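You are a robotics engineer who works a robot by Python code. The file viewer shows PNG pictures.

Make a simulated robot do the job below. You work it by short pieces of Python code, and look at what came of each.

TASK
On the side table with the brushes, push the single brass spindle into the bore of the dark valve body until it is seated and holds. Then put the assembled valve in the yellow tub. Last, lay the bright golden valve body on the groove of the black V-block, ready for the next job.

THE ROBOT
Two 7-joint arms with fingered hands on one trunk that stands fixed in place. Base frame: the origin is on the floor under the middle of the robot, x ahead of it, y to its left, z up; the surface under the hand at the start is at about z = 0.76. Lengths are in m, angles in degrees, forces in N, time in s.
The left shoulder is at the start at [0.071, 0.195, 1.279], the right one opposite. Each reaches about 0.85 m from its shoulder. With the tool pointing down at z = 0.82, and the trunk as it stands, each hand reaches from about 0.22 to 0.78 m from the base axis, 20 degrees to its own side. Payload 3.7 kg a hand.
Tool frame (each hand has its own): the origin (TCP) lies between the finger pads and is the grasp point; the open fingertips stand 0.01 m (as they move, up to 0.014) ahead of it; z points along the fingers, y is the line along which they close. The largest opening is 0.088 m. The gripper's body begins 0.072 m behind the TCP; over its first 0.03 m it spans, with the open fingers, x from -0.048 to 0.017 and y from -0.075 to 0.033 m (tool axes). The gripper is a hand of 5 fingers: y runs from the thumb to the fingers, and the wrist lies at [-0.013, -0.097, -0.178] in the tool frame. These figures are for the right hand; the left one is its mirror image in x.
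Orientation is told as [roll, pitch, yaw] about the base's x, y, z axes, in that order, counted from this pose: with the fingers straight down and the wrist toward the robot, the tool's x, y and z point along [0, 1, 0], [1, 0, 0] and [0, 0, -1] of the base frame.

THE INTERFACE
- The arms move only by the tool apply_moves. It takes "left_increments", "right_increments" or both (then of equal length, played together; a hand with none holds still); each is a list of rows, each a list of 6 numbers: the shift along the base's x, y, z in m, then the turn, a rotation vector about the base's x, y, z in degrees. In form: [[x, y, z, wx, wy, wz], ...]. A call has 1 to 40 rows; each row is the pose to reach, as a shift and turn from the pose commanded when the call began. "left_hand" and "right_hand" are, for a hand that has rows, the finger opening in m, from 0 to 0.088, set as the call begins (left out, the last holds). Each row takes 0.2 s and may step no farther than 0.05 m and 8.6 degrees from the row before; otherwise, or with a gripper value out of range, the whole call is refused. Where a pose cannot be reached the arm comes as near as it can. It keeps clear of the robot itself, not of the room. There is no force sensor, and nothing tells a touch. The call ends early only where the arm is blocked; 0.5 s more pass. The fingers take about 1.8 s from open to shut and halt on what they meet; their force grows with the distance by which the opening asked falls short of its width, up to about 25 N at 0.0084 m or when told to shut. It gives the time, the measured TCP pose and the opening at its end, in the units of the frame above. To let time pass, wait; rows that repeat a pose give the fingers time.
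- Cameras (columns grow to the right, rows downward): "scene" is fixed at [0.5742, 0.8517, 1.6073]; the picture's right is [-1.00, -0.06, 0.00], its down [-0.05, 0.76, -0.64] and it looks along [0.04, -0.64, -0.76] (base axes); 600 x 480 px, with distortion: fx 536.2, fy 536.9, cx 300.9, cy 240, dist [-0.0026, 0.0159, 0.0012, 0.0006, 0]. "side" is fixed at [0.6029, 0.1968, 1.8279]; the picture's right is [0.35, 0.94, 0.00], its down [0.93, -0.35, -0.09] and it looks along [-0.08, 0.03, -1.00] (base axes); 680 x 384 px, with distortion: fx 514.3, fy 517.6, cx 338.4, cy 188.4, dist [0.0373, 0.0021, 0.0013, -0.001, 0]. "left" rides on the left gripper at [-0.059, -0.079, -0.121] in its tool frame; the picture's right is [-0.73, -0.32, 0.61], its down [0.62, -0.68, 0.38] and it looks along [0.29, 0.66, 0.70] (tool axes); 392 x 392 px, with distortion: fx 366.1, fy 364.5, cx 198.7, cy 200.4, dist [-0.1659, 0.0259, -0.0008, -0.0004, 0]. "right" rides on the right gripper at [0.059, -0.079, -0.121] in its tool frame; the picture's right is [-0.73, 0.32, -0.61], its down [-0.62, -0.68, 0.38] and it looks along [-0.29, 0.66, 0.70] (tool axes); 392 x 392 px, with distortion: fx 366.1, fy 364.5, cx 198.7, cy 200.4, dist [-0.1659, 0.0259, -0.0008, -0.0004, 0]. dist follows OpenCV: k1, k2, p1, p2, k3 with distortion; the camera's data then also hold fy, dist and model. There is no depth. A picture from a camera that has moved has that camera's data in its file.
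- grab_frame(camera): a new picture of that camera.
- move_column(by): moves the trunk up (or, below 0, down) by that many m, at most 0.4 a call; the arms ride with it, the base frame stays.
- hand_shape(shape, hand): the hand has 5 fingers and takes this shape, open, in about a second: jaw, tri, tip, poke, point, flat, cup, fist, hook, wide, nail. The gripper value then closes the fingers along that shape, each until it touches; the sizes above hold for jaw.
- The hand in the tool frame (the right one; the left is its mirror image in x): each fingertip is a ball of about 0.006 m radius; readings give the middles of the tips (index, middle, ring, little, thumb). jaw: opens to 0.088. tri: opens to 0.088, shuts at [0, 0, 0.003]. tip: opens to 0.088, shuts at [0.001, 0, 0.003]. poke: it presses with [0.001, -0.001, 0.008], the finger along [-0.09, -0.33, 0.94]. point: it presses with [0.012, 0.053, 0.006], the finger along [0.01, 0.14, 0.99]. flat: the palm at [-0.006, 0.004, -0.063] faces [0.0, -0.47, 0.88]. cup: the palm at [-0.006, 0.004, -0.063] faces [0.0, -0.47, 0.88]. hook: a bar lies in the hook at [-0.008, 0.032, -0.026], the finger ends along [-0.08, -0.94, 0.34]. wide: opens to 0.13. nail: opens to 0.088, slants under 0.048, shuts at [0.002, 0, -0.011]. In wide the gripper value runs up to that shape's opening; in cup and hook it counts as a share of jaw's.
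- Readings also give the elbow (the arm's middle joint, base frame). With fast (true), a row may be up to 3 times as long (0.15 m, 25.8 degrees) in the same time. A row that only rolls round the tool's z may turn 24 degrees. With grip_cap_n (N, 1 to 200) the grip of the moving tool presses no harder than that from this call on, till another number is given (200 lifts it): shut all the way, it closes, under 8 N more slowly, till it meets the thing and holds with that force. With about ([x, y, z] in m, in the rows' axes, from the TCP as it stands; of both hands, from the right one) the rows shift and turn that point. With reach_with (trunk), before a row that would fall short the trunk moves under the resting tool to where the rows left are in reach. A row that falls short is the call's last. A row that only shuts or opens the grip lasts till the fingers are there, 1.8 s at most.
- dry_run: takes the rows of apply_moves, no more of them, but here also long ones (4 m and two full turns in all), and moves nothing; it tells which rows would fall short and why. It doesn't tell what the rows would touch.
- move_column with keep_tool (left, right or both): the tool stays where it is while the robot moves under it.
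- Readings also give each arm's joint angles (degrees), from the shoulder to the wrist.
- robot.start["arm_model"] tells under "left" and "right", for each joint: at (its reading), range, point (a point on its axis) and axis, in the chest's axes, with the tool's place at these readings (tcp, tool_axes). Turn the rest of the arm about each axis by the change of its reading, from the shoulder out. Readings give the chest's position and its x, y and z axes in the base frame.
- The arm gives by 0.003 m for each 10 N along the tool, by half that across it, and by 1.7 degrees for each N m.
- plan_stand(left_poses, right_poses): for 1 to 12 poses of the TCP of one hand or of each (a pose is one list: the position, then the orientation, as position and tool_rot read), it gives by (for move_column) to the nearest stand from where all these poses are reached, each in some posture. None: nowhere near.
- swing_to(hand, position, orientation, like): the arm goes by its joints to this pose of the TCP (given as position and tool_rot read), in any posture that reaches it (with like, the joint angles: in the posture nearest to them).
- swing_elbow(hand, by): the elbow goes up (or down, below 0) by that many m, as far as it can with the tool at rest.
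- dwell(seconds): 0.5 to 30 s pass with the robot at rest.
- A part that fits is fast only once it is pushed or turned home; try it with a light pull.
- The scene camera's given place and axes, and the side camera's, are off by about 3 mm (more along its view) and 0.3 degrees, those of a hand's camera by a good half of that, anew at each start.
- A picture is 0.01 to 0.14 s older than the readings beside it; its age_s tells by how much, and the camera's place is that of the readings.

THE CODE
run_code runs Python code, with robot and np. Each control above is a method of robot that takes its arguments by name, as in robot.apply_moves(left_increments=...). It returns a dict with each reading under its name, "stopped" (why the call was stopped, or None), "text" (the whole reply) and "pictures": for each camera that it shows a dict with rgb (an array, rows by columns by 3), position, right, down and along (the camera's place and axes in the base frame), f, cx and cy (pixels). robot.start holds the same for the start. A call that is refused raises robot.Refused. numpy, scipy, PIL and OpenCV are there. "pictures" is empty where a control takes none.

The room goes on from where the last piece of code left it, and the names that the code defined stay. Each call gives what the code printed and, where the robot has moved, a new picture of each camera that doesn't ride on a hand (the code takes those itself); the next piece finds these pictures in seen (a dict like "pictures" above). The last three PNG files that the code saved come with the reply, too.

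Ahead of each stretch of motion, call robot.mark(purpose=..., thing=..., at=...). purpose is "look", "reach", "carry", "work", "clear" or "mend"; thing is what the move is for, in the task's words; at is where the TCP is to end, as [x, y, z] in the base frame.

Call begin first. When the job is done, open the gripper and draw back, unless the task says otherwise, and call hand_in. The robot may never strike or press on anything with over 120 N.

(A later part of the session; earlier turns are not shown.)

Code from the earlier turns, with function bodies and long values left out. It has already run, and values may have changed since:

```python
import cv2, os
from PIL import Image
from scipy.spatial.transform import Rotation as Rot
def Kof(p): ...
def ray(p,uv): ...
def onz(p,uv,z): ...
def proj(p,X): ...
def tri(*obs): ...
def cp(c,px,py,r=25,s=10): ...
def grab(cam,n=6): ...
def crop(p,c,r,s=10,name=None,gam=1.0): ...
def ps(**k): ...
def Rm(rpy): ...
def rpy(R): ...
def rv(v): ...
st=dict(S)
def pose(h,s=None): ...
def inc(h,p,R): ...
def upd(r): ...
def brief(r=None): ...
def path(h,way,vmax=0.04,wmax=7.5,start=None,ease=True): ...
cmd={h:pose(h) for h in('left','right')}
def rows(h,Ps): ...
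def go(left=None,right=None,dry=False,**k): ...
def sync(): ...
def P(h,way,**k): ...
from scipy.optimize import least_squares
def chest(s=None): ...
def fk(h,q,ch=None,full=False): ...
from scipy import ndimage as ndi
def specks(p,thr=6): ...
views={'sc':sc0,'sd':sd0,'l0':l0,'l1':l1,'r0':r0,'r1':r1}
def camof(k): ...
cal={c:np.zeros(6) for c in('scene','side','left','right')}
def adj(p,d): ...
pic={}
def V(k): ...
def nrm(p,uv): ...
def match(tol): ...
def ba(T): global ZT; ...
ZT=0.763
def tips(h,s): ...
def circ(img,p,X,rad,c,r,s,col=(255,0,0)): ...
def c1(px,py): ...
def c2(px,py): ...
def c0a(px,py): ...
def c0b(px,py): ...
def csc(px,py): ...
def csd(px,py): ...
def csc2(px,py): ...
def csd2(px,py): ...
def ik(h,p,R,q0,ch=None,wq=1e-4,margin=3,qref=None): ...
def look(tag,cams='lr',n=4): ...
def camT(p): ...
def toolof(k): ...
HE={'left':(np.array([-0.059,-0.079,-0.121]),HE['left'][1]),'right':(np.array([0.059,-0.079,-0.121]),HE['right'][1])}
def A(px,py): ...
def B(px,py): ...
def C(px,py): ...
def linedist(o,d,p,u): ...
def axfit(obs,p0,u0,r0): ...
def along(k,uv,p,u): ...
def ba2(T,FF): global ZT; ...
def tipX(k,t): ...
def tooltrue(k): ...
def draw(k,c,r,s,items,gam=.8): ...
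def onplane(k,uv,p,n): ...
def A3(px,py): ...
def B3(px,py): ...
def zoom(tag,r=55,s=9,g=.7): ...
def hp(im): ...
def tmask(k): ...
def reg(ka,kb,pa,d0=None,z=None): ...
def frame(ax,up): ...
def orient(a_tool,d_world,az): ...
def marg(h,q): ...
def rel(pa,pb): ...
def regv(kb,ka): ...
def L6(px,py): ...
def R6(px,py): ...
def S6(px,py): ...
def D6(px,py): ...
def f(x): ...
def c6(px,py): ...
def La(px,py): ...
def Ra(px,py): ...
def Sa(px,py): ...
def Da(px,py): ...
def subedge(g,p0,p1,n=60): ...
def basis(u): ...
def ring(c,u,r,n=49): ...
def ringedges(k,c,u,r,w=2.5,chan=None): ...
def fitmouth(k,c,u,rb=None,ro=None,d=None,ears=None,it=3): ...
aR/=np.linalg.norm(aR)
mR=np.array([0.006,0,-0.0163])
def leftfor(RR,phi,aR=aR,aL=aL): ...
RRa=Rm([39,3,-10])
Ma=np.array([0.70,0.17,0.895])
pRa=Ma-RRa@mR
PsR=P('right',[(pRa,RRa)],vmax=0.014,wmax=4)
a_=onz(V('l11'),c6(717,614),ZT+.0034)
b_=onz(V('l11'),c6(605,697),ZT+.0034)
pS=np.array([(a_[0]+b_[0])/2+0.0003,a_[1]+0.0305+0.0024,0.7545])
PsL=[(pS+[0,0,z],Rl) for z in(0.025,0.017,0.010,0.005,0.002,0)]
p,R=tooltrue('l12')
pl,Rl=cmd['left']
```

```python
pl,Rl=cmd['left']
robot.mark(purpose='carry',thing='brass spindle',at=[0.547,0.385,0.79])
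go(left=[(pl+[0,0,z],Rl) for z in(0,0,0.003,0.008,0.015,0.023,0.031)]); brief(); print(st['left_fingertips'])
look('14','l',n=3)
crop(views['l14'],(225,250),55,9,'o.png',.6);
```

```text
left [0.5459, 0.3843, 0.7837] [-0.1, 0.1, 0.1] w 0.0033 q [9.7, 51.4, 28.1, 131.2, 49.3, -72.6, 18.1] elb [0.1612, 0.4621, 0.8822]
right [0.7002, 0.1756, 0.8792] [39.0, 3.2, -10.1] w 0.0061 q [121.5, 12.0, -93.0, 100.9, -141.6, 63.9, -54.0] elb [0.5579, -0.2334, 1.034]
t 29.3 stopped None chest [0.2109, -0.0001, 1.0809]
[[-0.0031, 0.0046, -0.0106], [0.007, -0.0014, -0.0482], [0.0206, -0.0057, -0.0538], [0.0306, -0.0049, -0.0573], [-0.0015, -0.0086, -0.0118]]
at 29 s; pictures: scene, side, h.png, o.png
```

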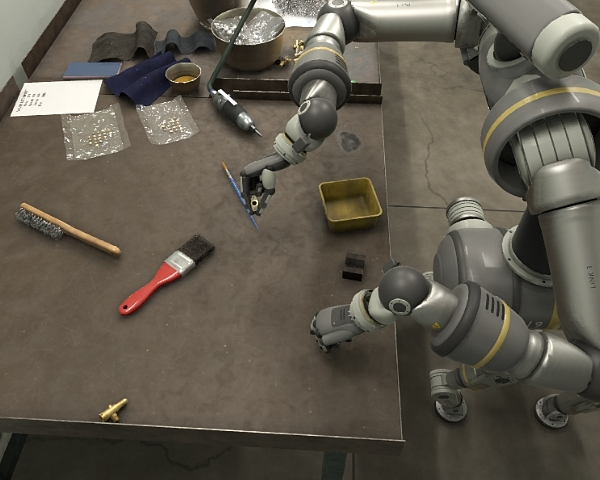

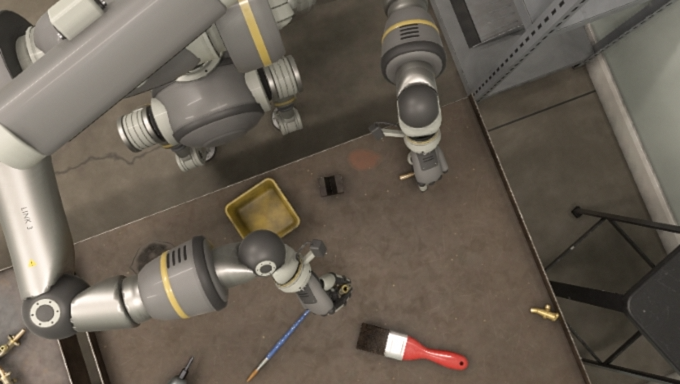

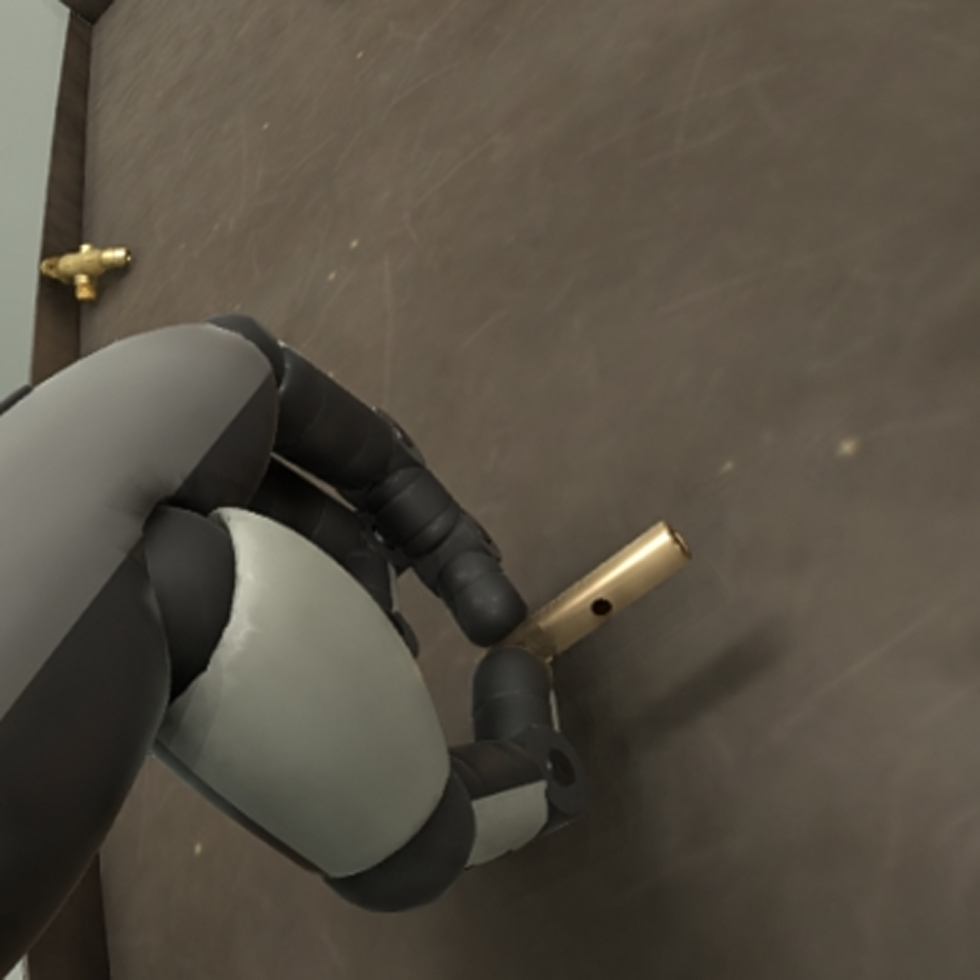

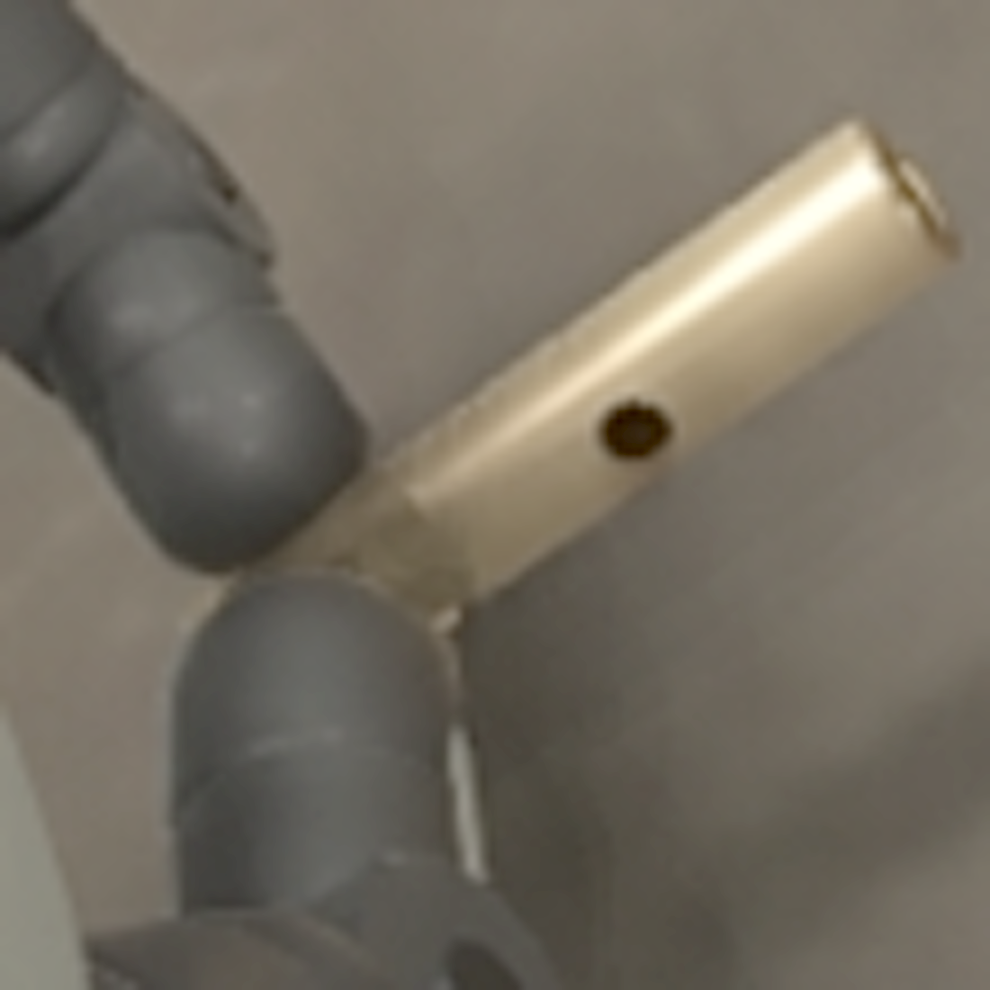

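```python
from scipy.spatial import cKDTree
def toolcam(k):
    """the camera of view k expressed in its own tool frame"""
    h=camof(k); q=dict(views[k]); q['position']=HE[h][0]; q['right'],q['down'],q['along']=HE[h][1].T; return adj(q,cal[h])
def edges_on(k,cam,c,u,r,w,chan,sign):
    g=chan(views[k]['rgb'].astype(float)); Q=proj(cam,ring(c,u,r,49))[:48]; cen=Q.mean(0); out=[]
    for i in range(48):
        t=Q[(i+1)%48]-Q[i-1]; n=np.array([t[1],-t[0]])/np.linalg.norm(t); n*=np.sign(n@(Q[i]-cen))
        s=np.linspace(-w,w,61); Pp=Q[i]+np.outer(s,n); v=ndi.map_coordinates(g,[Pp[:,1],Pp[:,0]],order=3)
        d=sign*np.gradient(v); j=d.argmax(); ww=np.clip(d-0.7*d[j],0,None)*(np.abs(s-s[j])<1.2)
        if 3<j<57: out.append(np.r_[(Pp*ww[:,None]).sum(0)/ww.sum(),d[j]])
    return np.array(out)
def cdist(Q,E):
    _,i=cKDTree(Q).query(E); t=Q[(i+1)%len(Q)]-Q[i-1]; n=np.c_[t[:,1],-t[:,0]]; n/=np.linalg.norm(n,axis=1)[:,None]; return ((E-Q[i])*n).sum(1)
def fitm(k,c,u,d=None,rb=.0039,ro=.0066,fixr=False,use=None):
    cam=toolcam(k); o=cam['position']; d=d or np.linalg.norm(c-o)
    for it in range(4):
        Ei=edges_on(k,cam,c,u,rb,2.5,lambda im:im[...,0],1); Eo=edges_on(k,cam,c,u,ro,2.5,lambda im:im[...,0]-0.6*im[...,2],-1)
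        Ei=Ei[Ei[:,2]>.5*np.median(Ei[:,2]),:2]; Eo=Eo[Eo[:,2]>.7*np.median(Eo[:,2]),:2]
        e1,e2=basis(u); v=(c-o)/np.linalg.norm(c-o); f1,f2=basis(v)
        def un(x):
            uu=u+x[2]*e1+x[3]*e2; return o+v*d+x[0]*f1+x[1]*f2,uu/np.linalg.norm(uu)
        def f(x):
            cc,uu=un(x); return np.r_[cdist(proj(cam,ring(cc,uu,x[4],241))[:240],Ei),cdist(proj(cam,ring(cc,uu,x[5],241))[:240],Eo)]
        s=least_squares(f,[0,0,0,0,rb,ro],x_scale=[1e-3,1e-3,.05,.05,1e-3,1e-3],loss='cauchy',f_scale=.3); c,u=un(s.x); rb,ro=s.x[4:]
    return c,u,rb,ro,np.median(np.abs(s.fun))
def drawc(k,cam,c,r,s,items,gam=.7):
    im=crop(views[k],c,r,s,None,gam).copy()
    for Q,col in items:
        q=(proj(cam,Q)-[int(c[0]-r),int(c[1]-r)]+.5)*s-.5
        cv2.polylines(im,[np.round(q).astype(np.int32)],False,col,1,cv2.LINE_AA)
    return im
look('14','r',n=4); ims=[]
for k in('r10','r14'):
    c,u,rb,ro,e=fitm(k,mR,aR); print(k,c,u,rb,ro,e)
    ims.append(drawc(k,toolcam(k),(206,252),36,13,[(ring(c,u,rb),(0,255,0)),(ring(c,u,ro),(0,255,0)),(np.array([c+u*.012,c]),(255,0,0))]))
Image.fromarray(np.hstack(ims)).save('o.png')
mR,aR=c,u
```

```text
r10 [ 0.006   0.0001 -0.0164] [ 0.954   0.0086 -0.2995] 0.004053655049627348 0.007031812455969653 0.21192132672388403
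r14 [ 0.0063 -0.0001 -0.0161] [ 0.9661  0.0143 -0.2579] 0.004147310862232878 0.007055255543989221 0.229822498947792
at 29 s; pictures: h.png, o.png
```

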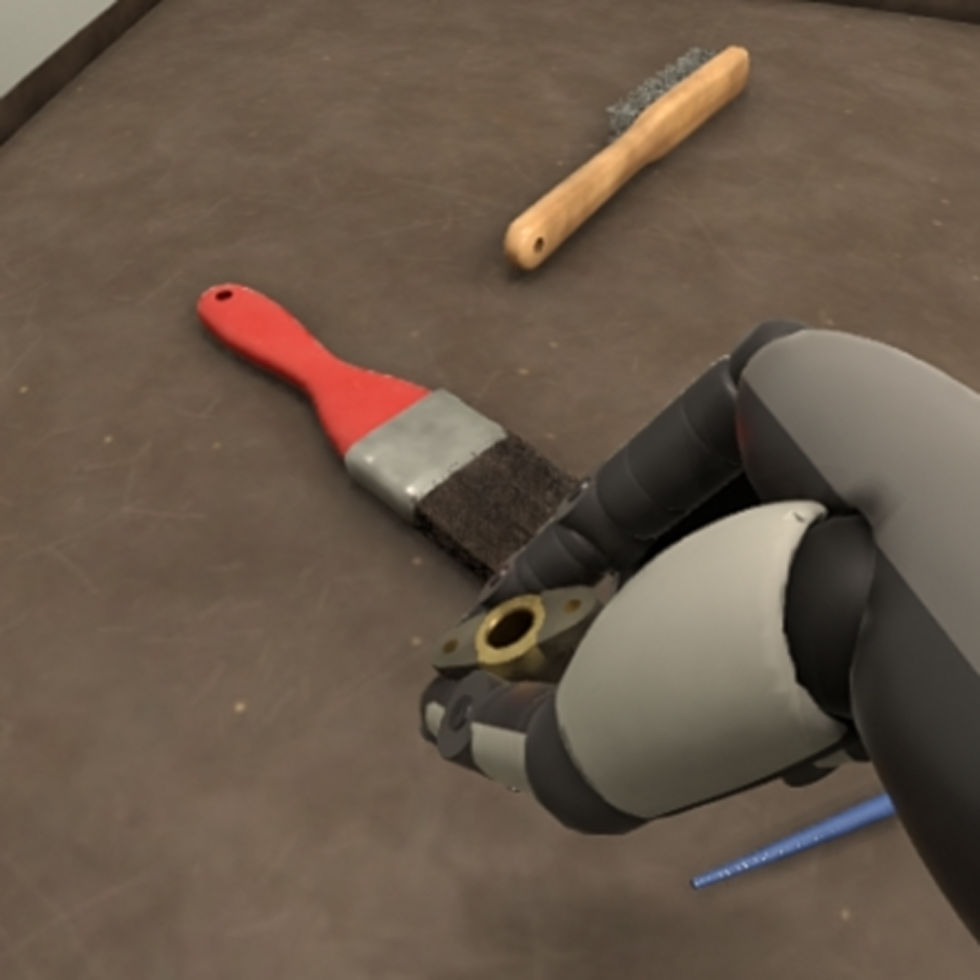

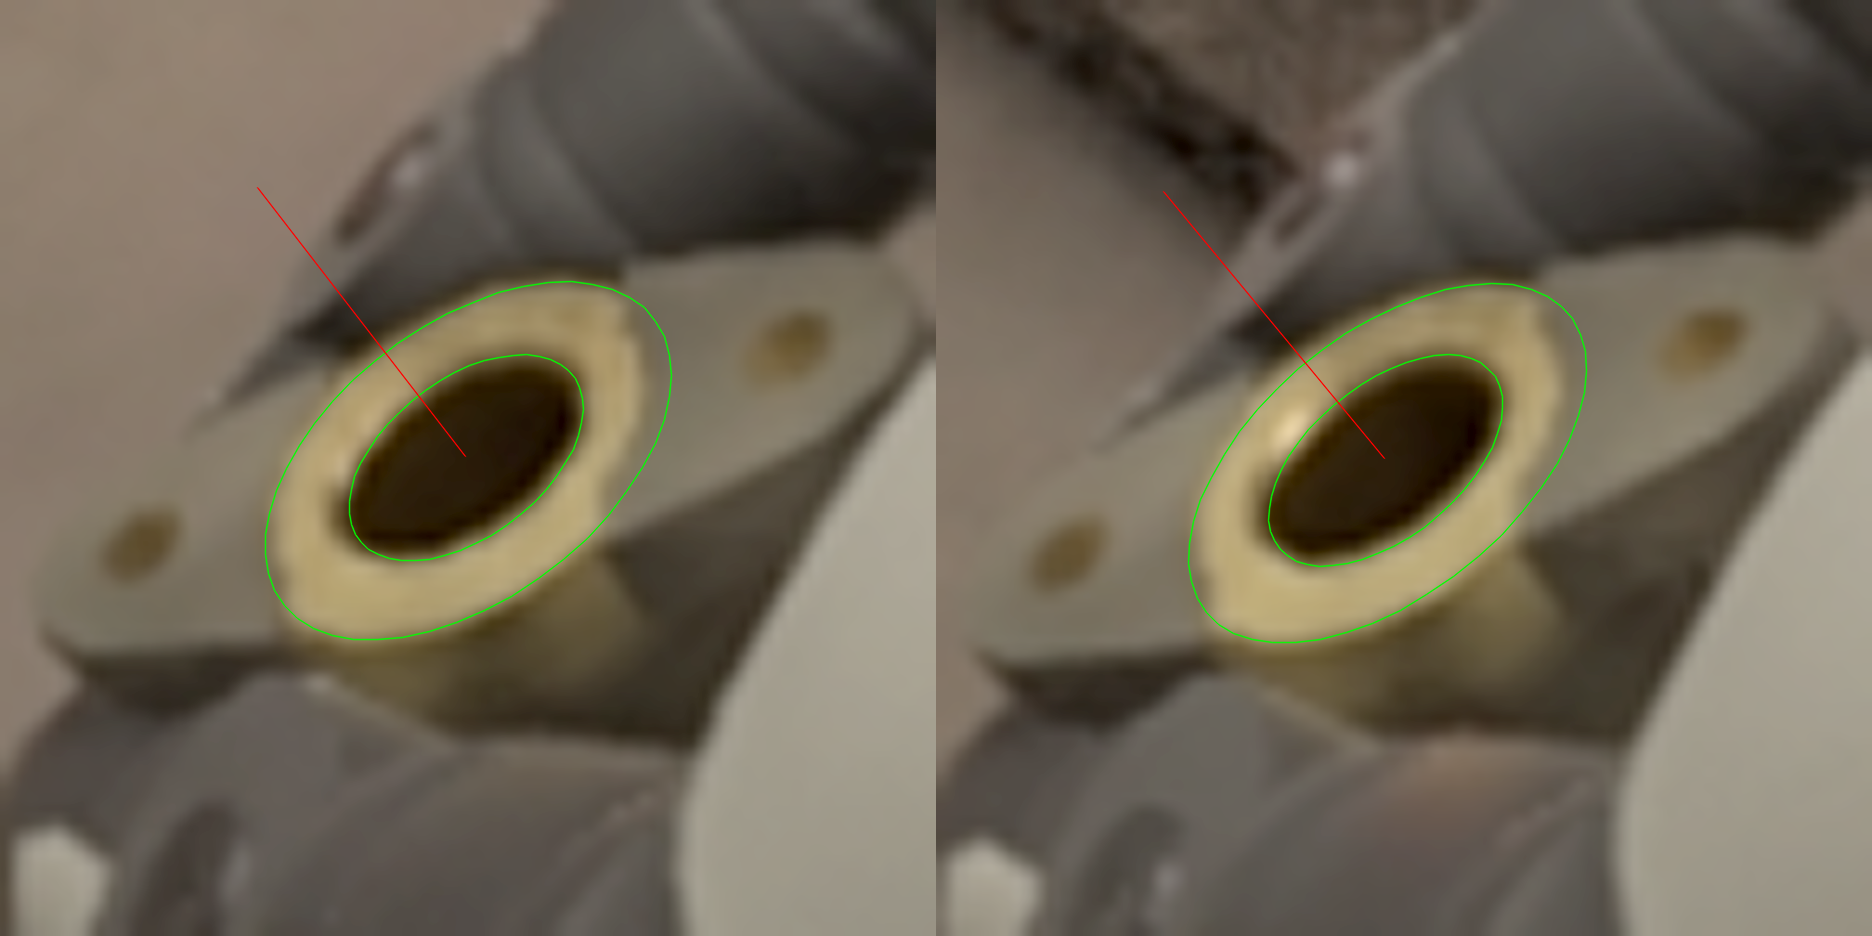

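```python
aR=np.array([0.96,0.01,-0.27]); aR/=np.linalg.norm(aR)
aL=np.array([-1,0,-0.06]); aL/=np.linalg.norm(aL); tL=np.array([-0.033,-0.002,-0.0095])
pr,Rr=cmd['right']; Mw=pr+Rr@mR; aw=Rr@aR; print(Mw,aw)
RLa=leftfor(Rr,72,aR,aL); pLa=Mw+aw*0.05-RLa@tL; print(pLa,rpy(RLa))
pl,Rl=cmd['left']
def slerp(Ra,Rb,f): return Rot.from_rotvec(Rot.from_matrix(Rb@Ra.T).as_rotvec()*f).as_matrix()@Ra
PsL=P('left',[([0.575,0.37,0.86],slerp(Rl,RLa,0.2)),([0.66,0.31,0.95],slerp(Rl,RLa,0.65)),(pLa,RLa)],vmax=0.025,wmax=7)
q=st['left_joint angles']
for p,R in PsL:
    q,e=ik('left',p,R,q); pts=fk('left',q,full=True)[2]
    print(p.round(3),q.round(0),round(e,4),'cam',(p+R@HE['left'][0]).round(3),'wr',pts[5].round(3),'elb',pts[3].round(3))
go(left=PsL,dry=True); print('right cam',pr+Rr@HE['right'][0])
```

```text
[0.7    0.1703 0.895 ] [0.1522 0.5598 0.8145]
[0.7204 0.216  0.9623] [ 77.3837 -32.0508 -76.7519]
[0.551 0.383 0.796] [ 10.  52.  29. 133.  49. -72.  17.] 0.0 cam [0.466 0.323 0.913] wr [0.448 0.394 0.97 ] elb [0.16  0.465 0.884]
[0.559 0.378 0.819] [ 11.  52.  30. 135.  48. -71.  16.] 0.0 cam [0.464 0.317 0.926] wr [0.444 0.386 0.986] elb [0.164 0.467 0.885]
[0.568 0.374 0.841] [ 12.  53.  31. 137.  47. -70.  14.] 0.0 cam [0.462 0.313 0.939] wr [0.441 0.38  1.   ] elb [0.168 0.469 0.887]
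[0.577 0.368 0.863] [ 13.  53.  32. 139.  46. -68.  13.] 0.0 cam [0.462 0.308 0.949] wr [0.439 0.373 1.011] elb [0.174 0.472 0.889]
[0.592 0.358 0.878] [ 15.  54.  29. 140.  43. -65.  11.] 0.0 cam [0.466 0.3   0.949] wr [0.441 0.363 1.013] elb [0.181 0.473 0.889]
[0.606 0.348 0.893] [ 17.  55.  27. 140.  40. -61.   9.] 0.0 cam [0.471 0.294 0.949] wr [0.444 0.354 1.015] elb [0.188 0.474 0.889]
[0.62  0.338 0.908] [ 19.  55.  24. 140.  36. -57.   7.] 0.0 cam [0.478 0.289 0.949] wr [0.448 0.347 1.015] elb [0.197 0.475 0.889]
[0.634 0.328 0.923] [ 21.  56.  21. 140.  33. -52.   5.] 0.0 cam [0.486 0.285 0.948] wr [0.454 0.341 1.014] elb [0.206 0.476 0.89 ]
[0.648 0.318 0.938] [ 24.  56.  18. 139.  30. -48.   3.] 0.0 cam [0.497 0.282 0.947] wr [0.461 0.337 1.014] elb [0.215 0.477 0.89 ]
[0.662 0.307 0.95 ] [ 28.  56.  14. 138.  27. -43.   0.] 0.0 cam [0.509 0.279 0.944] wr [0.47  0.332 1.01 ] elb [0.226 0.476 0.888]
[0.675 0.286 0.953] [ 31.  54.   8. 137.  22. -38.  -3.] 0.0 cam [0.522 0.268 0.932] wr [0.48  0.319 0.997] elb [0.238 0.467 0.875]
[0.688 0.266 0.956] [ 35.  52.   2. 135.  18. -33.  -7.] 0.0 cam [0.536 0.258 0.92 ] wr [0.492 0.308 0.984] elb [0.25  0.458 0.864]
[0.701 0.246 0.958] [ 39.  50.  -3. 133.  15. -27. -11.] 0.0 cam [0.553 0.248 0.909] wr [0.505 0.298 0.972] elb [0.263 0.449 0.855]
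[0.714 0.226 0.961] [ 42.  49.  -8. 130.  12. -21. -15.] 0.0 cam [0.571 0.239 0.899] wr [0.521 0.288 0.96 ] elb [0.277 0.442 0.85 ]
[0.72  0.216 0.962] [ 44.  48. -11. 128.  10. -18. -17.] 0.0 cam [0.581 0.235 0.894] wr [0.529 0.283 0.954] elb [0.285 0.439 0.848]
every row is in reach
left fingertips at the last pose, as now bent (base frame): [[0.71, 0.209, 0.962], [0.674, 0.216, 0.974], [0.669, 0.225, 0.985], [0.666, 0.23, 0.994], [0.707, 0.221, 0.956]]
right cam [0.6239 0.1583 1.0137]
at 29 s; pictures: scene, side
```

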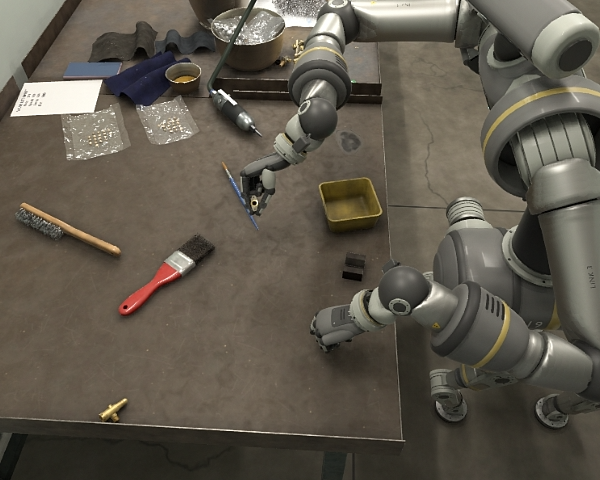

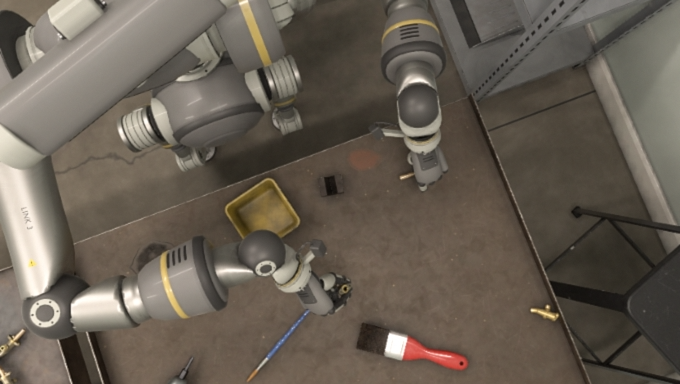

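```python
camL=toolcam('l14')
def tplane(cam,uv,x):
    o,d=ray(cam,uv); return o+d*(x-o[0])/d[0]
idx=np.array([tplane(camL,c6(*uv),x) for uv,x in(((245,365),-0.008),((385,465),-0.006),((465,555),-0.004),((492,612),-0.003))]); print(idx)
def segd(a,b,c,d):
    t=np.linspace(0,1,60); A_=np.outer(1-t,a)+np.outer(t,b); B_=np.outer(1-t,c)+np.outer(t,d); return np.linalg.norm(A_[:,None]-B_[None],axis=2).min()
for turn,phi in((0,72),(0,90),(15,90),(15,100),(20,105),(25,110)):
    Mw2=Mw+[0,0,0.015]; R2=rv(aw*turn)@Rr; p2=Mw2-R2@mR; RL=leftfor(R2,phi,aR,aL); cr=p2+R2@HE['right'][0]
    qr,er=ik('right',p2,R2,st['right_joint angles']); o=[]
    for gap in(0.03,0.01,0,-0.01):
        pL=Mw2+aw*gap-RL@tL; I=idx@RL.T+pL; o.append(round(min(segd(cr,Mw2,I[i],I[i+1]) for i in range(3)),3))
    ql,e=ik('left',pL,RL,q); pts=fk('left',ql,full=True)[2]
    print(turn,phi,o,'R',rpy(R2).round(0),qr.round(0),'L',ql.round(0),round(e+er,4),'cam',(pL+RL@HE['left'][0]).round(3),'wr',pts[5].round(3),'elb',pts[3].round(3))
```

```text
[[-0.008   0.0289 -0.0613]
 [-0.006   0.0284 -0.0304]
 [-0.004   0.0181 -0.0122]
 [-0.003   0.0071 -0.0093]]
0 72 [np.float64(0.009), np.float64(0.005), np.float64(0.01), np.float64(0.015)] R [ 39.   3. -10.] [ 123.   12.  -92.  101. -140.   65.  -55.] L [ 41.  40. -14. 128.   4. -18. -20.] 0.0 cam [0.572 0.202 0.86 ] wr [0.52 0.25 0.92] elb [0.276 0.405 0.813]
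0 90 [np.float64(0.019), np.float64(0.005), np.float64(0.002), np.float64(0.007)] R [ 39.   3. -10.] [ 123.   12.  -92.  101. -140.   65.  -55.] L [ 43.  48. -17. 118.   8.  11. -17.] 0.0 cam [0.595 0.229 0.837] wr [0.547 0.292 0.886] elb [0.278 0.436 0.844]
15 90 [np.float64(0.019), np.float64(0.005), np.float64(0.002), np.float64(0.007)] R [41. 12.  2.] [ 122.   15.  -89.   96. -122.   53.  -75.] L [ 41.  42. -14. 127.   5. -13. -20.] 0.0 cam [0.575 0.206 0.856] wr [0.523 0.257 0.914] elb [0.274 0.411 0.818]
15 100 [np.float64(0.024), np.float64(0.009), np.float64(0.003), np.float64(0.003)] R [41. 12.  2.] [ 122.   15.  -89.   96. -122.   53.  -75.] L [ 42.  46. -16. 121.   8.   3. -19.] 0.0 cam [0.587 0.222 0.843] wr [0.538 0.281 0.895] elb [0.274 0.43  0.836]
20 105 [np.float64(0.026), np.float64(0.011), np.float64(0.005), np.float64(0.001)] R [42. 14.  7.] [ 120.   15.  -86.   93. -115.   52.  -84.] L [ 42.  46. -16. 121.   8.   3. -19.] 0.0 cam [0.587 0.222 0.843] wr [0.538 0.281 0.895] elb [0.274 0.43  0.836]
25 110 [np.float64(0.028), np.float64(0.013), np.float64(0.007), np.float64(0.001)] R [43. 17. 11.] [ 117.   15.  -82.   90. -108.   53.  -94.] L [ 42.  46. -16. 121.   8.   3. -19.] 0.0 cam [0.587 0.222 0.843] wr [0.538 0.281 0.895] elb [0.274 0.43  0.836]
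at 29 s; pictures: none, as the robot has not moved
```

```python
for M in([0.70,0.19,0.91],[0.69,0.14,0.91]):
 for o_ in((50,10,15),(50,10,30),(52,3,30),(45,23,22),(52,15,35)):
  for phi in(125,135):
    Mw2=np.array(M); R2=Rm(o_); a2=R2@aR; p2=Mw2-R2@mR; RL=leftfor(R2,phi,aR,aL); cr=p2+R2@HE['right'][0]
    qr,er=ik('right',p2,R2,st['right_joint angles']); o=[]
    for gap in(0.01,0,-0.01):
        pL=Mw2+a2*gap-RL@tL; I=idx@RL.T+pL; o.append(float(round(min(segd(cr,Mw2,I[i],I[i+1]) for i in range(3)),3)))
    ql,e=ik('left',pL,RL,q); pts=fk('left',ql,full=True)[2]
    print(M,o_,phi,o,'el',round(np.degrees(np.arcsin(a2[2]))),'R',qr.round(0),'L',ql.round(0),round(e+er,4),'cam',(pL+RL@HE['left'][0]).round(2),'wr',pts[5].round(2),'elb',pts[3].round(2))
```

```text
[0.7, 0.19, 0.91] (50, 10, 15) 125 [0.019, 0.012, 0.005] el 64 R [ 117.   15.  -86.   91. -112.   40.  -93.] L [ 45.  53. -20. 111.   3.  28. -17.] 0.0 cam [0.62 0.27 0.83] wr [0.57 0.33 0.88] elb [0.28 0.46 0.87]
[0.7, 0.19, 0.91] (50, 10, 15) 135 [0.022, 0.014, 0.007] el 64 R [ 117.   15.  -86.   91. -112.   40.  -93.] L [ 51.  53. -24. 103.  -1.  42. -13.] 0.0 cam [0.64 0.28 0.82] wr [0.59 0.35 0.87] elb [0.3  0.45 0.87]
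[0.7, 0.19, 0.91] (50, 10, 30) 125 [0.019, 0.012, 0.005] el 64 R [ 111.   12.  -76.   81.  -92.   47. -128.] L [ 38.  43. -11. 119.   1.  11. -28.] 0.0 cam [0.6  0.24 0.83] wr [0.53 0.29 0.88] elb [0.26 0.42 0.82]
[0.7, 0.19, 0.91] (50, 10, 30) 135 [0.022, 0.014, 0.007] el 64 R [ 111.   12.  -76.   81.  -92.   47. -128.] L [ 41.  48. -15. 113.   2.  25. -25.] 0.0 cam [0.61 0.26 0.82] wr [0.56 0.32 0.87] elb [0.27 0.44 0.84]
[0.7, 0.19, 0.91] (52, 3, 30) 125 [0.019, 0.012, 0.005] el 67 R [ 108.   14.  -74.   84.  -96.   41. -130.] L [ 38.  44. -12. 118.  -2.  15. -32.] 0.0 cam [0.61 0.25 0.83] wr [0.54 0.3  0.87] elb [0.26 0.42 0.82]
[0.7, 0.19, 0.91] (52, 3, 30) 135 [0.022, 0.014, 0.007] el 67 R [ 108.   14.  -74.   84.  -96.   41. -130.] L [ 42.  49. -16. 111.  -1.  28. -28.] 0.0 cam [0.62 0.27 0.82] wr [0.56 0.32 0.87] elb [0.28 0.44 0.85]
[0.7, 0.19, 0.91] (45, 23, 22) 125 [0.019, 0.012, 0.005] el 53 R [ 117.    9.  -80.   78.  -91.   56. -114.] L [ 40.  48. -13. 118.   9.  11. -17.] 0.0 cam [0.59 0.24 0.84] wr [0.54 0.31 0.88] elb [0.27 0.44 0.84]
[0.7, 0.19, 0.91] (45, 23, 22) 135 [0.022, 0.014, 0.007] el 53 R [ 117.    9.  -80.   78.  -91.   56. -114.] L [ 43.  50. -17. 111.   7.  27. -14.] 0.0 cam [0.61 0.25 0.83] wr [0.56 0.33 0.87] elb [0.28 0.44 0.85]
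[0.7, 0.19, 0.91] (52, 15, 35) 125 [0.019, 0.012, 0.005] el 63 R [ 115.   10.  -80.   74.  -76.   49. -137.] L [ 37.  41. -11. 123.   0.  -0. -27.] 0.0 cam [0.59 0.23 0.84] wr [0.52 0.28 0.89] elb [0.26 0.41 0.82]
[0.7, 0.19, 0.91] (52, 15, 35) 135 [0.022, 0.014, 0.007] el 63 R [ 115.   10.  -80.   74.  -76.   49. -137.] L [ 39.  47. -13. 117.   3.  15. -25.] 0.0 cam [0.6  0.25 0.83] wr [0.54 0.3  0.88] elb [0.27 0.43 0.84]
[0.69, 0.14, 0.91] (50, 10, 15) 125 [0.019, 0.012, 0.005] el 64 R [ 116.   24.  -86.   99. -111.   40.  -93.] L [ 47.  49. -24. 116.   1.  20. -21.] 0.0 cam [0.61 0.22 0.83] wr [0.56 0.28 0.88] elb [0.29 0.44 0.85]
[0.69, 0.14, 0.91] (50, 10, 15) 135 [0.022, 0.014, 0.007] el 64 R [ 116.   24.  -86.   99. -111.   40.  -93.] L [ 52.  50. -27. 108.  -2.  35. -16.] 0.0 cam [0.63 0.23 0.82] wr [0.58 0.3  0.87] elb [0.31 0.44 0.86]
[0.69, 0.14, 0.91] (50, 10, 30) 125 [0.019, 0.012, 0.005] el 64 R [ 112.   21.  -79.   89.  -88.   45. -128.] L [ 39.  37. -16. 123.  -3.   4. -31.] 0.0 cam [0.59 0.19 0.83] wr [0.52 0.24 0.88] elb [0.26 0.39 0.8 ]
[0.69, 0.14, 0.91] (50, 10, 30) 135 [0.022, 0.014, 0.007] el 64 R [ 112.   21.  -79.   89.  -88.   45. -128.] L [ 42.  43. -19. 117.  -1.  18. -28.] 0.0 cam [0.6  0.21 0.82] wr [0.55 0.27 0.87] elb [0.28 0.41 0.82]
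[0.69, 0.14, 0.91] (52, 3, 30) 125 [0.019, 0.012, 0.005] el 67 R [ 117.   24.  -88.   92.  -84.   31. -131.] L [ 39.  38. -17. 122.  -5.   8. -34.] 0.0 cam [0.6  0.2  0.83] wr [0.53 0.25 0.87] elb [0.27 0.39 0.8 ]
[0.69, 0.14, 0.91] (52, 3, 30) 135 [0.022, 0.014, 0.007] el 67 R [ 117.   24.  -88.   92.  -84.   31. -131.] L [ 44.  44. -21. 116.  -4.  21. -31.] 0.0 cam [0.61 0.22 0.82] wr [0.55 0.27 0.87] elb [0.28 0.42 0.83]
[0.69, 0.14, 0.91] (45, 23, 22) 125 [0.019, 0.012, 0.005] el 53 R [ 116.   18.  -79.   87.  -91.   57. -114.] L [ 41.  42. -17. 122.   6.   4. -21.] 0.0 cam [0.58 0.19 0.84] wr [0.53 0.26 0.88] elb [0.27 0.41 0.82]
[0.69, 0.14, 0.91] (45, 23, 22) 135 [0.022, 0.014, 0.007] el 53 R [ 116.   18.  -79.   87.  -91.   57. -114.] L [ 44.  45. -21. 116.   6.  20. -18.] 0.0 cam [0.6  0.2  0.83] wr [0.55 0.28 0.87] elb [0.28 0.42 0.83]
[0.69, 0.14, 0.91] (52, 15, 35) 125 [0.019, 0.012, 0.005] el 63 R [ 109.   18.  -73.   83.  -82.   54. -136.] L [ 39.  35. -16. 127.  -4.  -7. -29.] 0.0 cam [0.58 0.18 0.84] wr [0.51 0.23 0.89] elb [0.26 0.38 0.79]
[0.69, 0.14, 0.91] (52, 15, 35) 135 [0.022, 0.014, 0.007] el 63 R [ 109.   18.  -73.   83.  -82.   54. -136.] L [ 41.  41. -18. 122.  -0.   8. -28.] 0.0 cam [0.59 0.2  0.83] wr [0.53 0.25 0.88] elb [0.27 0.41 0.82]
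at 29 s; pictures: none, as the robot has not moved
```

```python
Mw=np.array([0.70,0.19,0.92]); R2=Rm([50,10,20]); aw=R2@aR; p2=Mw-R2@mR
RLa=leftfor(R2,130,aR,aL); pLa=Mw+aw*0.045-RLa@tL; print(pLa,rpy(RLa),aw)
PsL=P('left',[([0.58,0.375,0.86],slerp(Rl,RLa,0.2)),([0.665,0.32,0.965],slerp(Rl,RLa,0.65)),(pLa,RLa)],vmax=0.025,wmax=7.5)
PsR=P('right',[(p2,R2)],vmax=0.01,wmax=2.8)
print(len(PsL),len(PsR))
r=go(left=PsL,right=PsR,dry=True)
if 'every row is in reach' in r['text'] and 'short' not in r['text']:
    robot.mark(purpose='carry',thing='brass spindle',at=[float(x) for x in pLa])
    go(left=PsL,right=PsR); brief(); print(st['left_fingertips'],st['right_fingertips'])
    look('15',n=4)
```

```text
[0.7079 0.221  0.9921] [ 101.1704  -25.3028 -109.8661] [0.0173 0.4441 0.8958]
18 13
every row is in reach
left fingertips at the last pose, as now bent (base frame): [[0.696, 0.218, 0.988], [0.663, 0.238, 0.987], [0.657, 0.248, 0.997], [0.653, 0.254, 1.005], [0.699, 0.23, 0.982]]
right fingertips at the last pose, as now bent (base frame): [[0.698, 0.2, 0.905], [0.71, 0.16, 0.93], [0.712, 0.146, 0.924], [0.714, 0.136, 0.92], [0.688, 0.195, 0.906]]
left [0.7089, 0.2201, 0.9916] [101.1, -25.0, -109.8] w 0.0027 q [51.6, 65.0, -24.1, 113.4, 23.2, 28.3, -29.2] elb [0.2919, 0.4893, 0.9287]
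right [0.6962, 0.1953, 0.9065] [49.7, 10.1, 19.8] w 0.0061 q [122.0, 14.6, -90.5, 87.7, -98.6, 36.1, -103.3] elb [0.5556, -0.2503, 1.0383]
t 33.3 stopped None chest [0.2106, -0.0001, 1.0811]
[[-0.0031, 0.0046, -0.0106], [0.007, -0.0014, -0.0482], [0.0206, -0.0057, -0.0538], [0.0306, -0.0049, -0.0573], [-0.0015, -0.0086, -0.0118]] [[0.0009, 0.004, 0.0021], [-0.008, -0.0025, -0.0458], [-0.021, -0.0048, -0.0513], [-0.0318, -0.0054, -0.0559], [0.0002, -0.0074, -0.0001]]
at 33 s; pictures: scene, side, h.png
```

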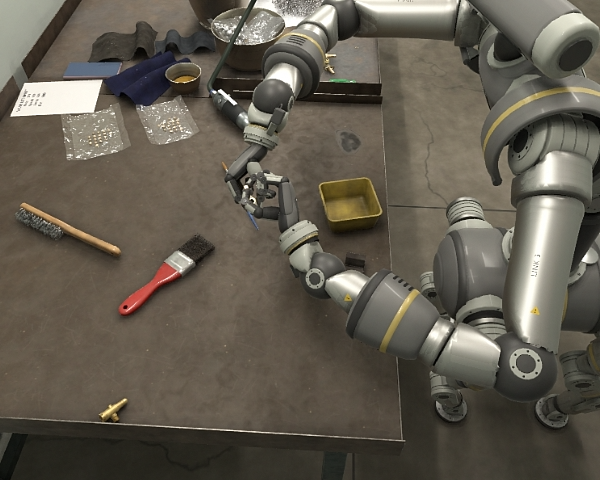

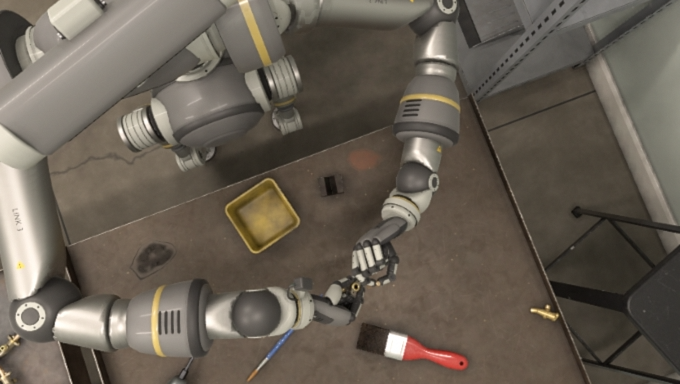

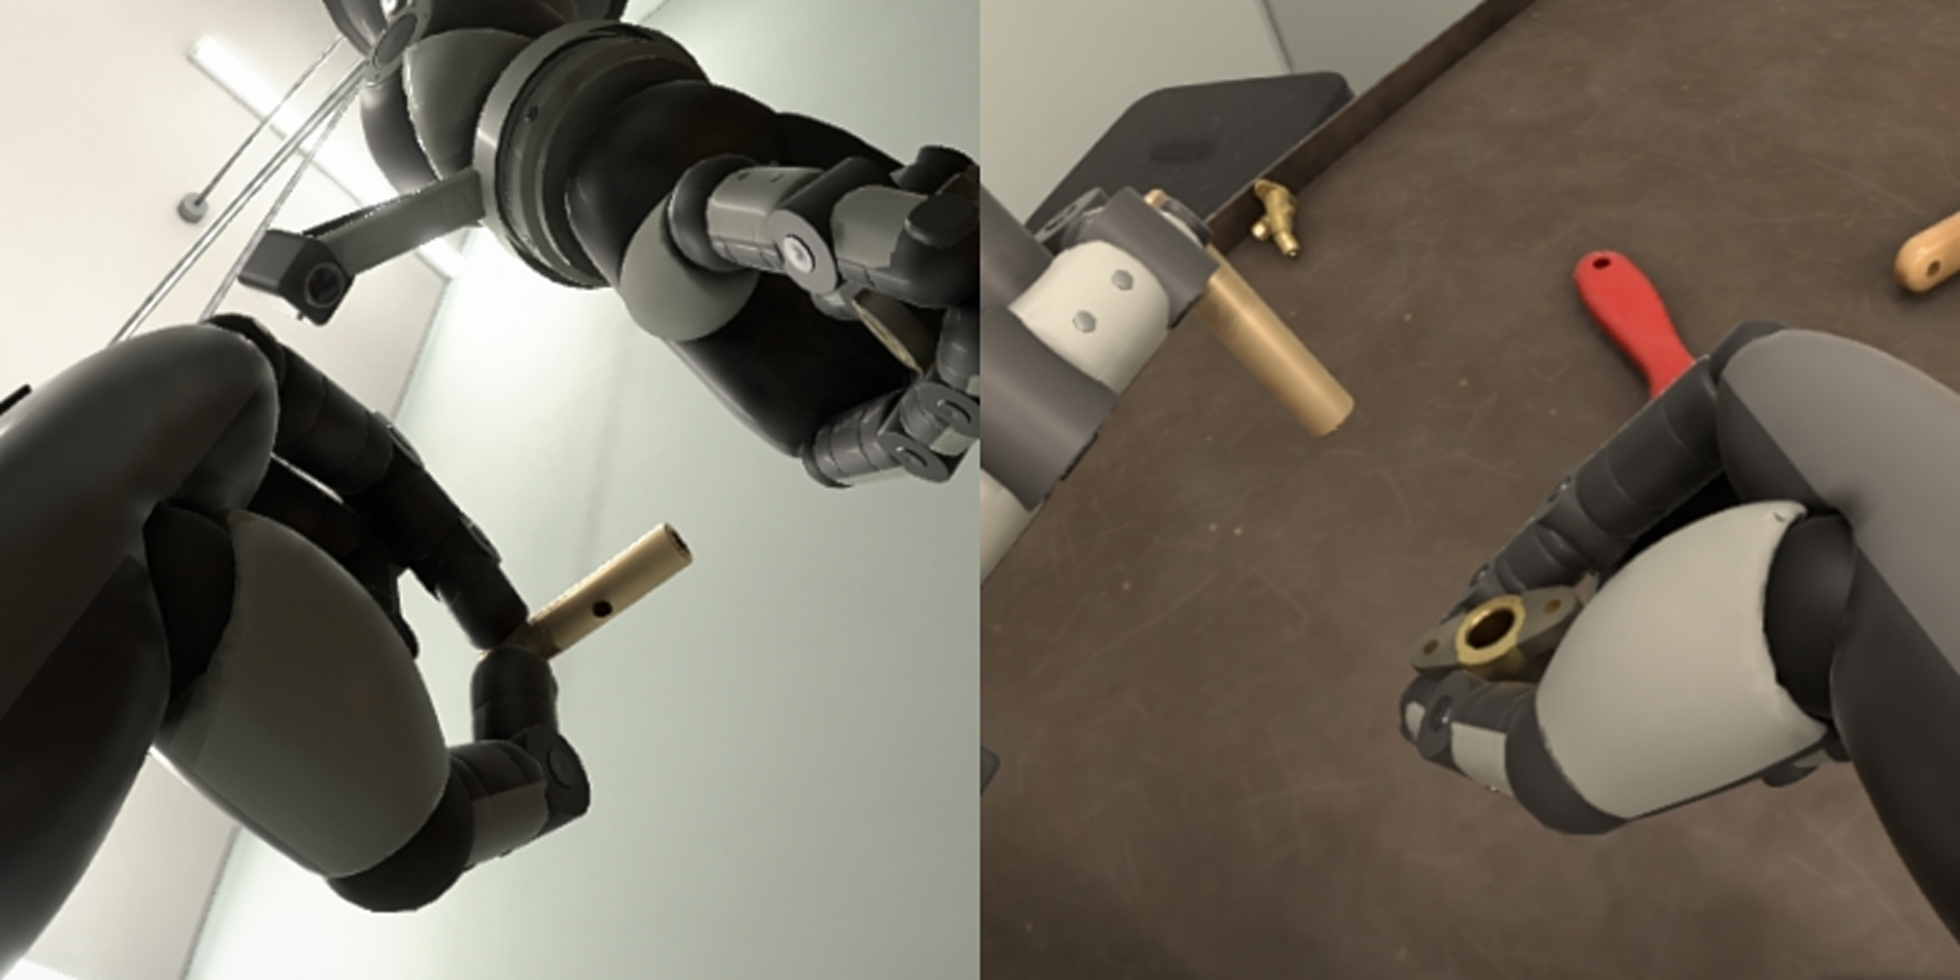

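```python
def VV(k): return adj(views[k],cal[camof(k)]) if k not in pic else V(k)
def tl_(k): return tooltrue(k) if k in pic else toolof(k)
def spedges(k,cam,tip,u,s0=0.002,s1=0.016,w=5,r=.0034):
    """edge points of the spindle (tip, u toward the tip) in view k"""
    im=views[k]['rgb'].astype(float); out=[]
    v=tip-cam['position']; n=np.cross(u,v); n/=np.linalg.norm(n)
    for sg in(1,-1):
        for s in np.linspace(s0,s1,15):
            c=tip-u*s; a,b=proj(cam,[c,c+sg*n*r]); d=(b-a)/np.linalg.norm(b-a)
            t=np.linspace(-w,w,81); Pp=b+np.outer(t,d)
            val=np.array([ndi.map_coordinates(im[...,j],[Pp[:,1],Pp[:,0]],order=3,mode='nearest') for j in range(3)])
            g=np.abs(np.gradient(val.mean(0))); j=g.argmax(); ww=np.clip(g-.6*g[j],0,None)*(np.abs(t-t[j])<1.3)
            out.append((Pp*ww[:,None]).sum(0)/ww.sum())
    return np.array(out)
def fitsp(ks,tip,u,ws=(7,3,2.5),rng={}):
    r=.0034
    for w in ws:
        E={k:spedges(k,VV(k),tip,u,w=w,**rng.get(k[0],{})) for k in ks}; e1,e2=basis(u)
        RS_={k:np.array([ray(VV(k),x)[1] for x in E[k]]) for k in ks}; O={k:VV(k)['position'] for k in ks}
        def un(x): uu=u+x[2]*e1+x[3]*e2; return tip+x[0]*e1+x[1]*e2,uu/np.linalg.norm(uu)
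        def f(x):
            p,uu=un(x); res=[]
            for i,k in enumerate(ks):
                N=np.cross(RS_[k],uu); N/=np.linalg.norm(N,axis=1)[:,None]; res.append(np.abs(N@(O[k]-p))-x[4+i])
            return np.concatenate(res)
        s=least_squares(f,[0,0,0,0]+[r]*len(ks),x_scale=[1e-3,1e-3,.05,.05]+[1e-3]*len(ks),loss='cauchy',f_scale=1e-4); tip,u=un(s.x)
    return tip,u,s.x[4:],np.median(np.abs(s.fun)),E
tip0,e=tri((VV('l15'),c6(680,543)),(VV('r15'),c6(1333-980,414))); b0,e2=tri((VV('l15'),c6(560,630)),(VV('r15'),c6(1220-980,278))); print(tip0,e,b0,e2)
pL,RL=toolof('l15'); pR,RR=toolof('r15')
tip,us,rr,res,E=fitsp(['l15','r15'],tip0,(tip0-b0)/np.linalg.norm(tip0-b0)); print(tip,us,rr,res)
print('in left tool',RL.T@(tip-pL),RL.T@us,'in right tool',RR.T@(tip-pR),RR.T@-us)
Mw=pR+RR@mR; aw=RR@aR
it=[(ring(tip,us,.0034),(0,255,0)),(ring(tip-us*.015,us,.0034),(0,255,0)),(ring(Mw,aw,.0039),(255,0,0)),(ring(Mw,aw,.007),(255,0,0)),(np.array([tip,tip+us*.045]),(0,255,255))]
it2=[(ring(VV('r15')['position'],VV('r15')['along'],.004),(255,0,0))]
Image.fromarray(np.vstack([np.hstack([drawc('l15',VV('l15'),(352,135),40,11,it,.5),drawc('l15',VV('l15'),(250,230),40,11,it,.7)]),np.hstack([drawc('r15',VV('r15'),(125,145),40,11,it),drawc('l15',VV('l15'),(125,112),20,22,it2,.5)])])).save('o.png')
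```

```text
[0.704  0.2103 0.9571] [0.0004, 0.0004] [0.7033 0.22   0.9792] [0.0003, 0.0003]
[0.7044 0.2102 0.9572] [ 0.0765 -0.4338 -0.8978] [0.0032 0.0031] 4.1793697843014316e-05
in left tool [-0.0359 -0.0038 -0.0071] [-0.999  -0.036   0.0257] in right tool [ 0.0473  0.0045 -0.0261] [ 0.9642 -0.0834 -0.2516]
at 33 s; pictures: o.png
```

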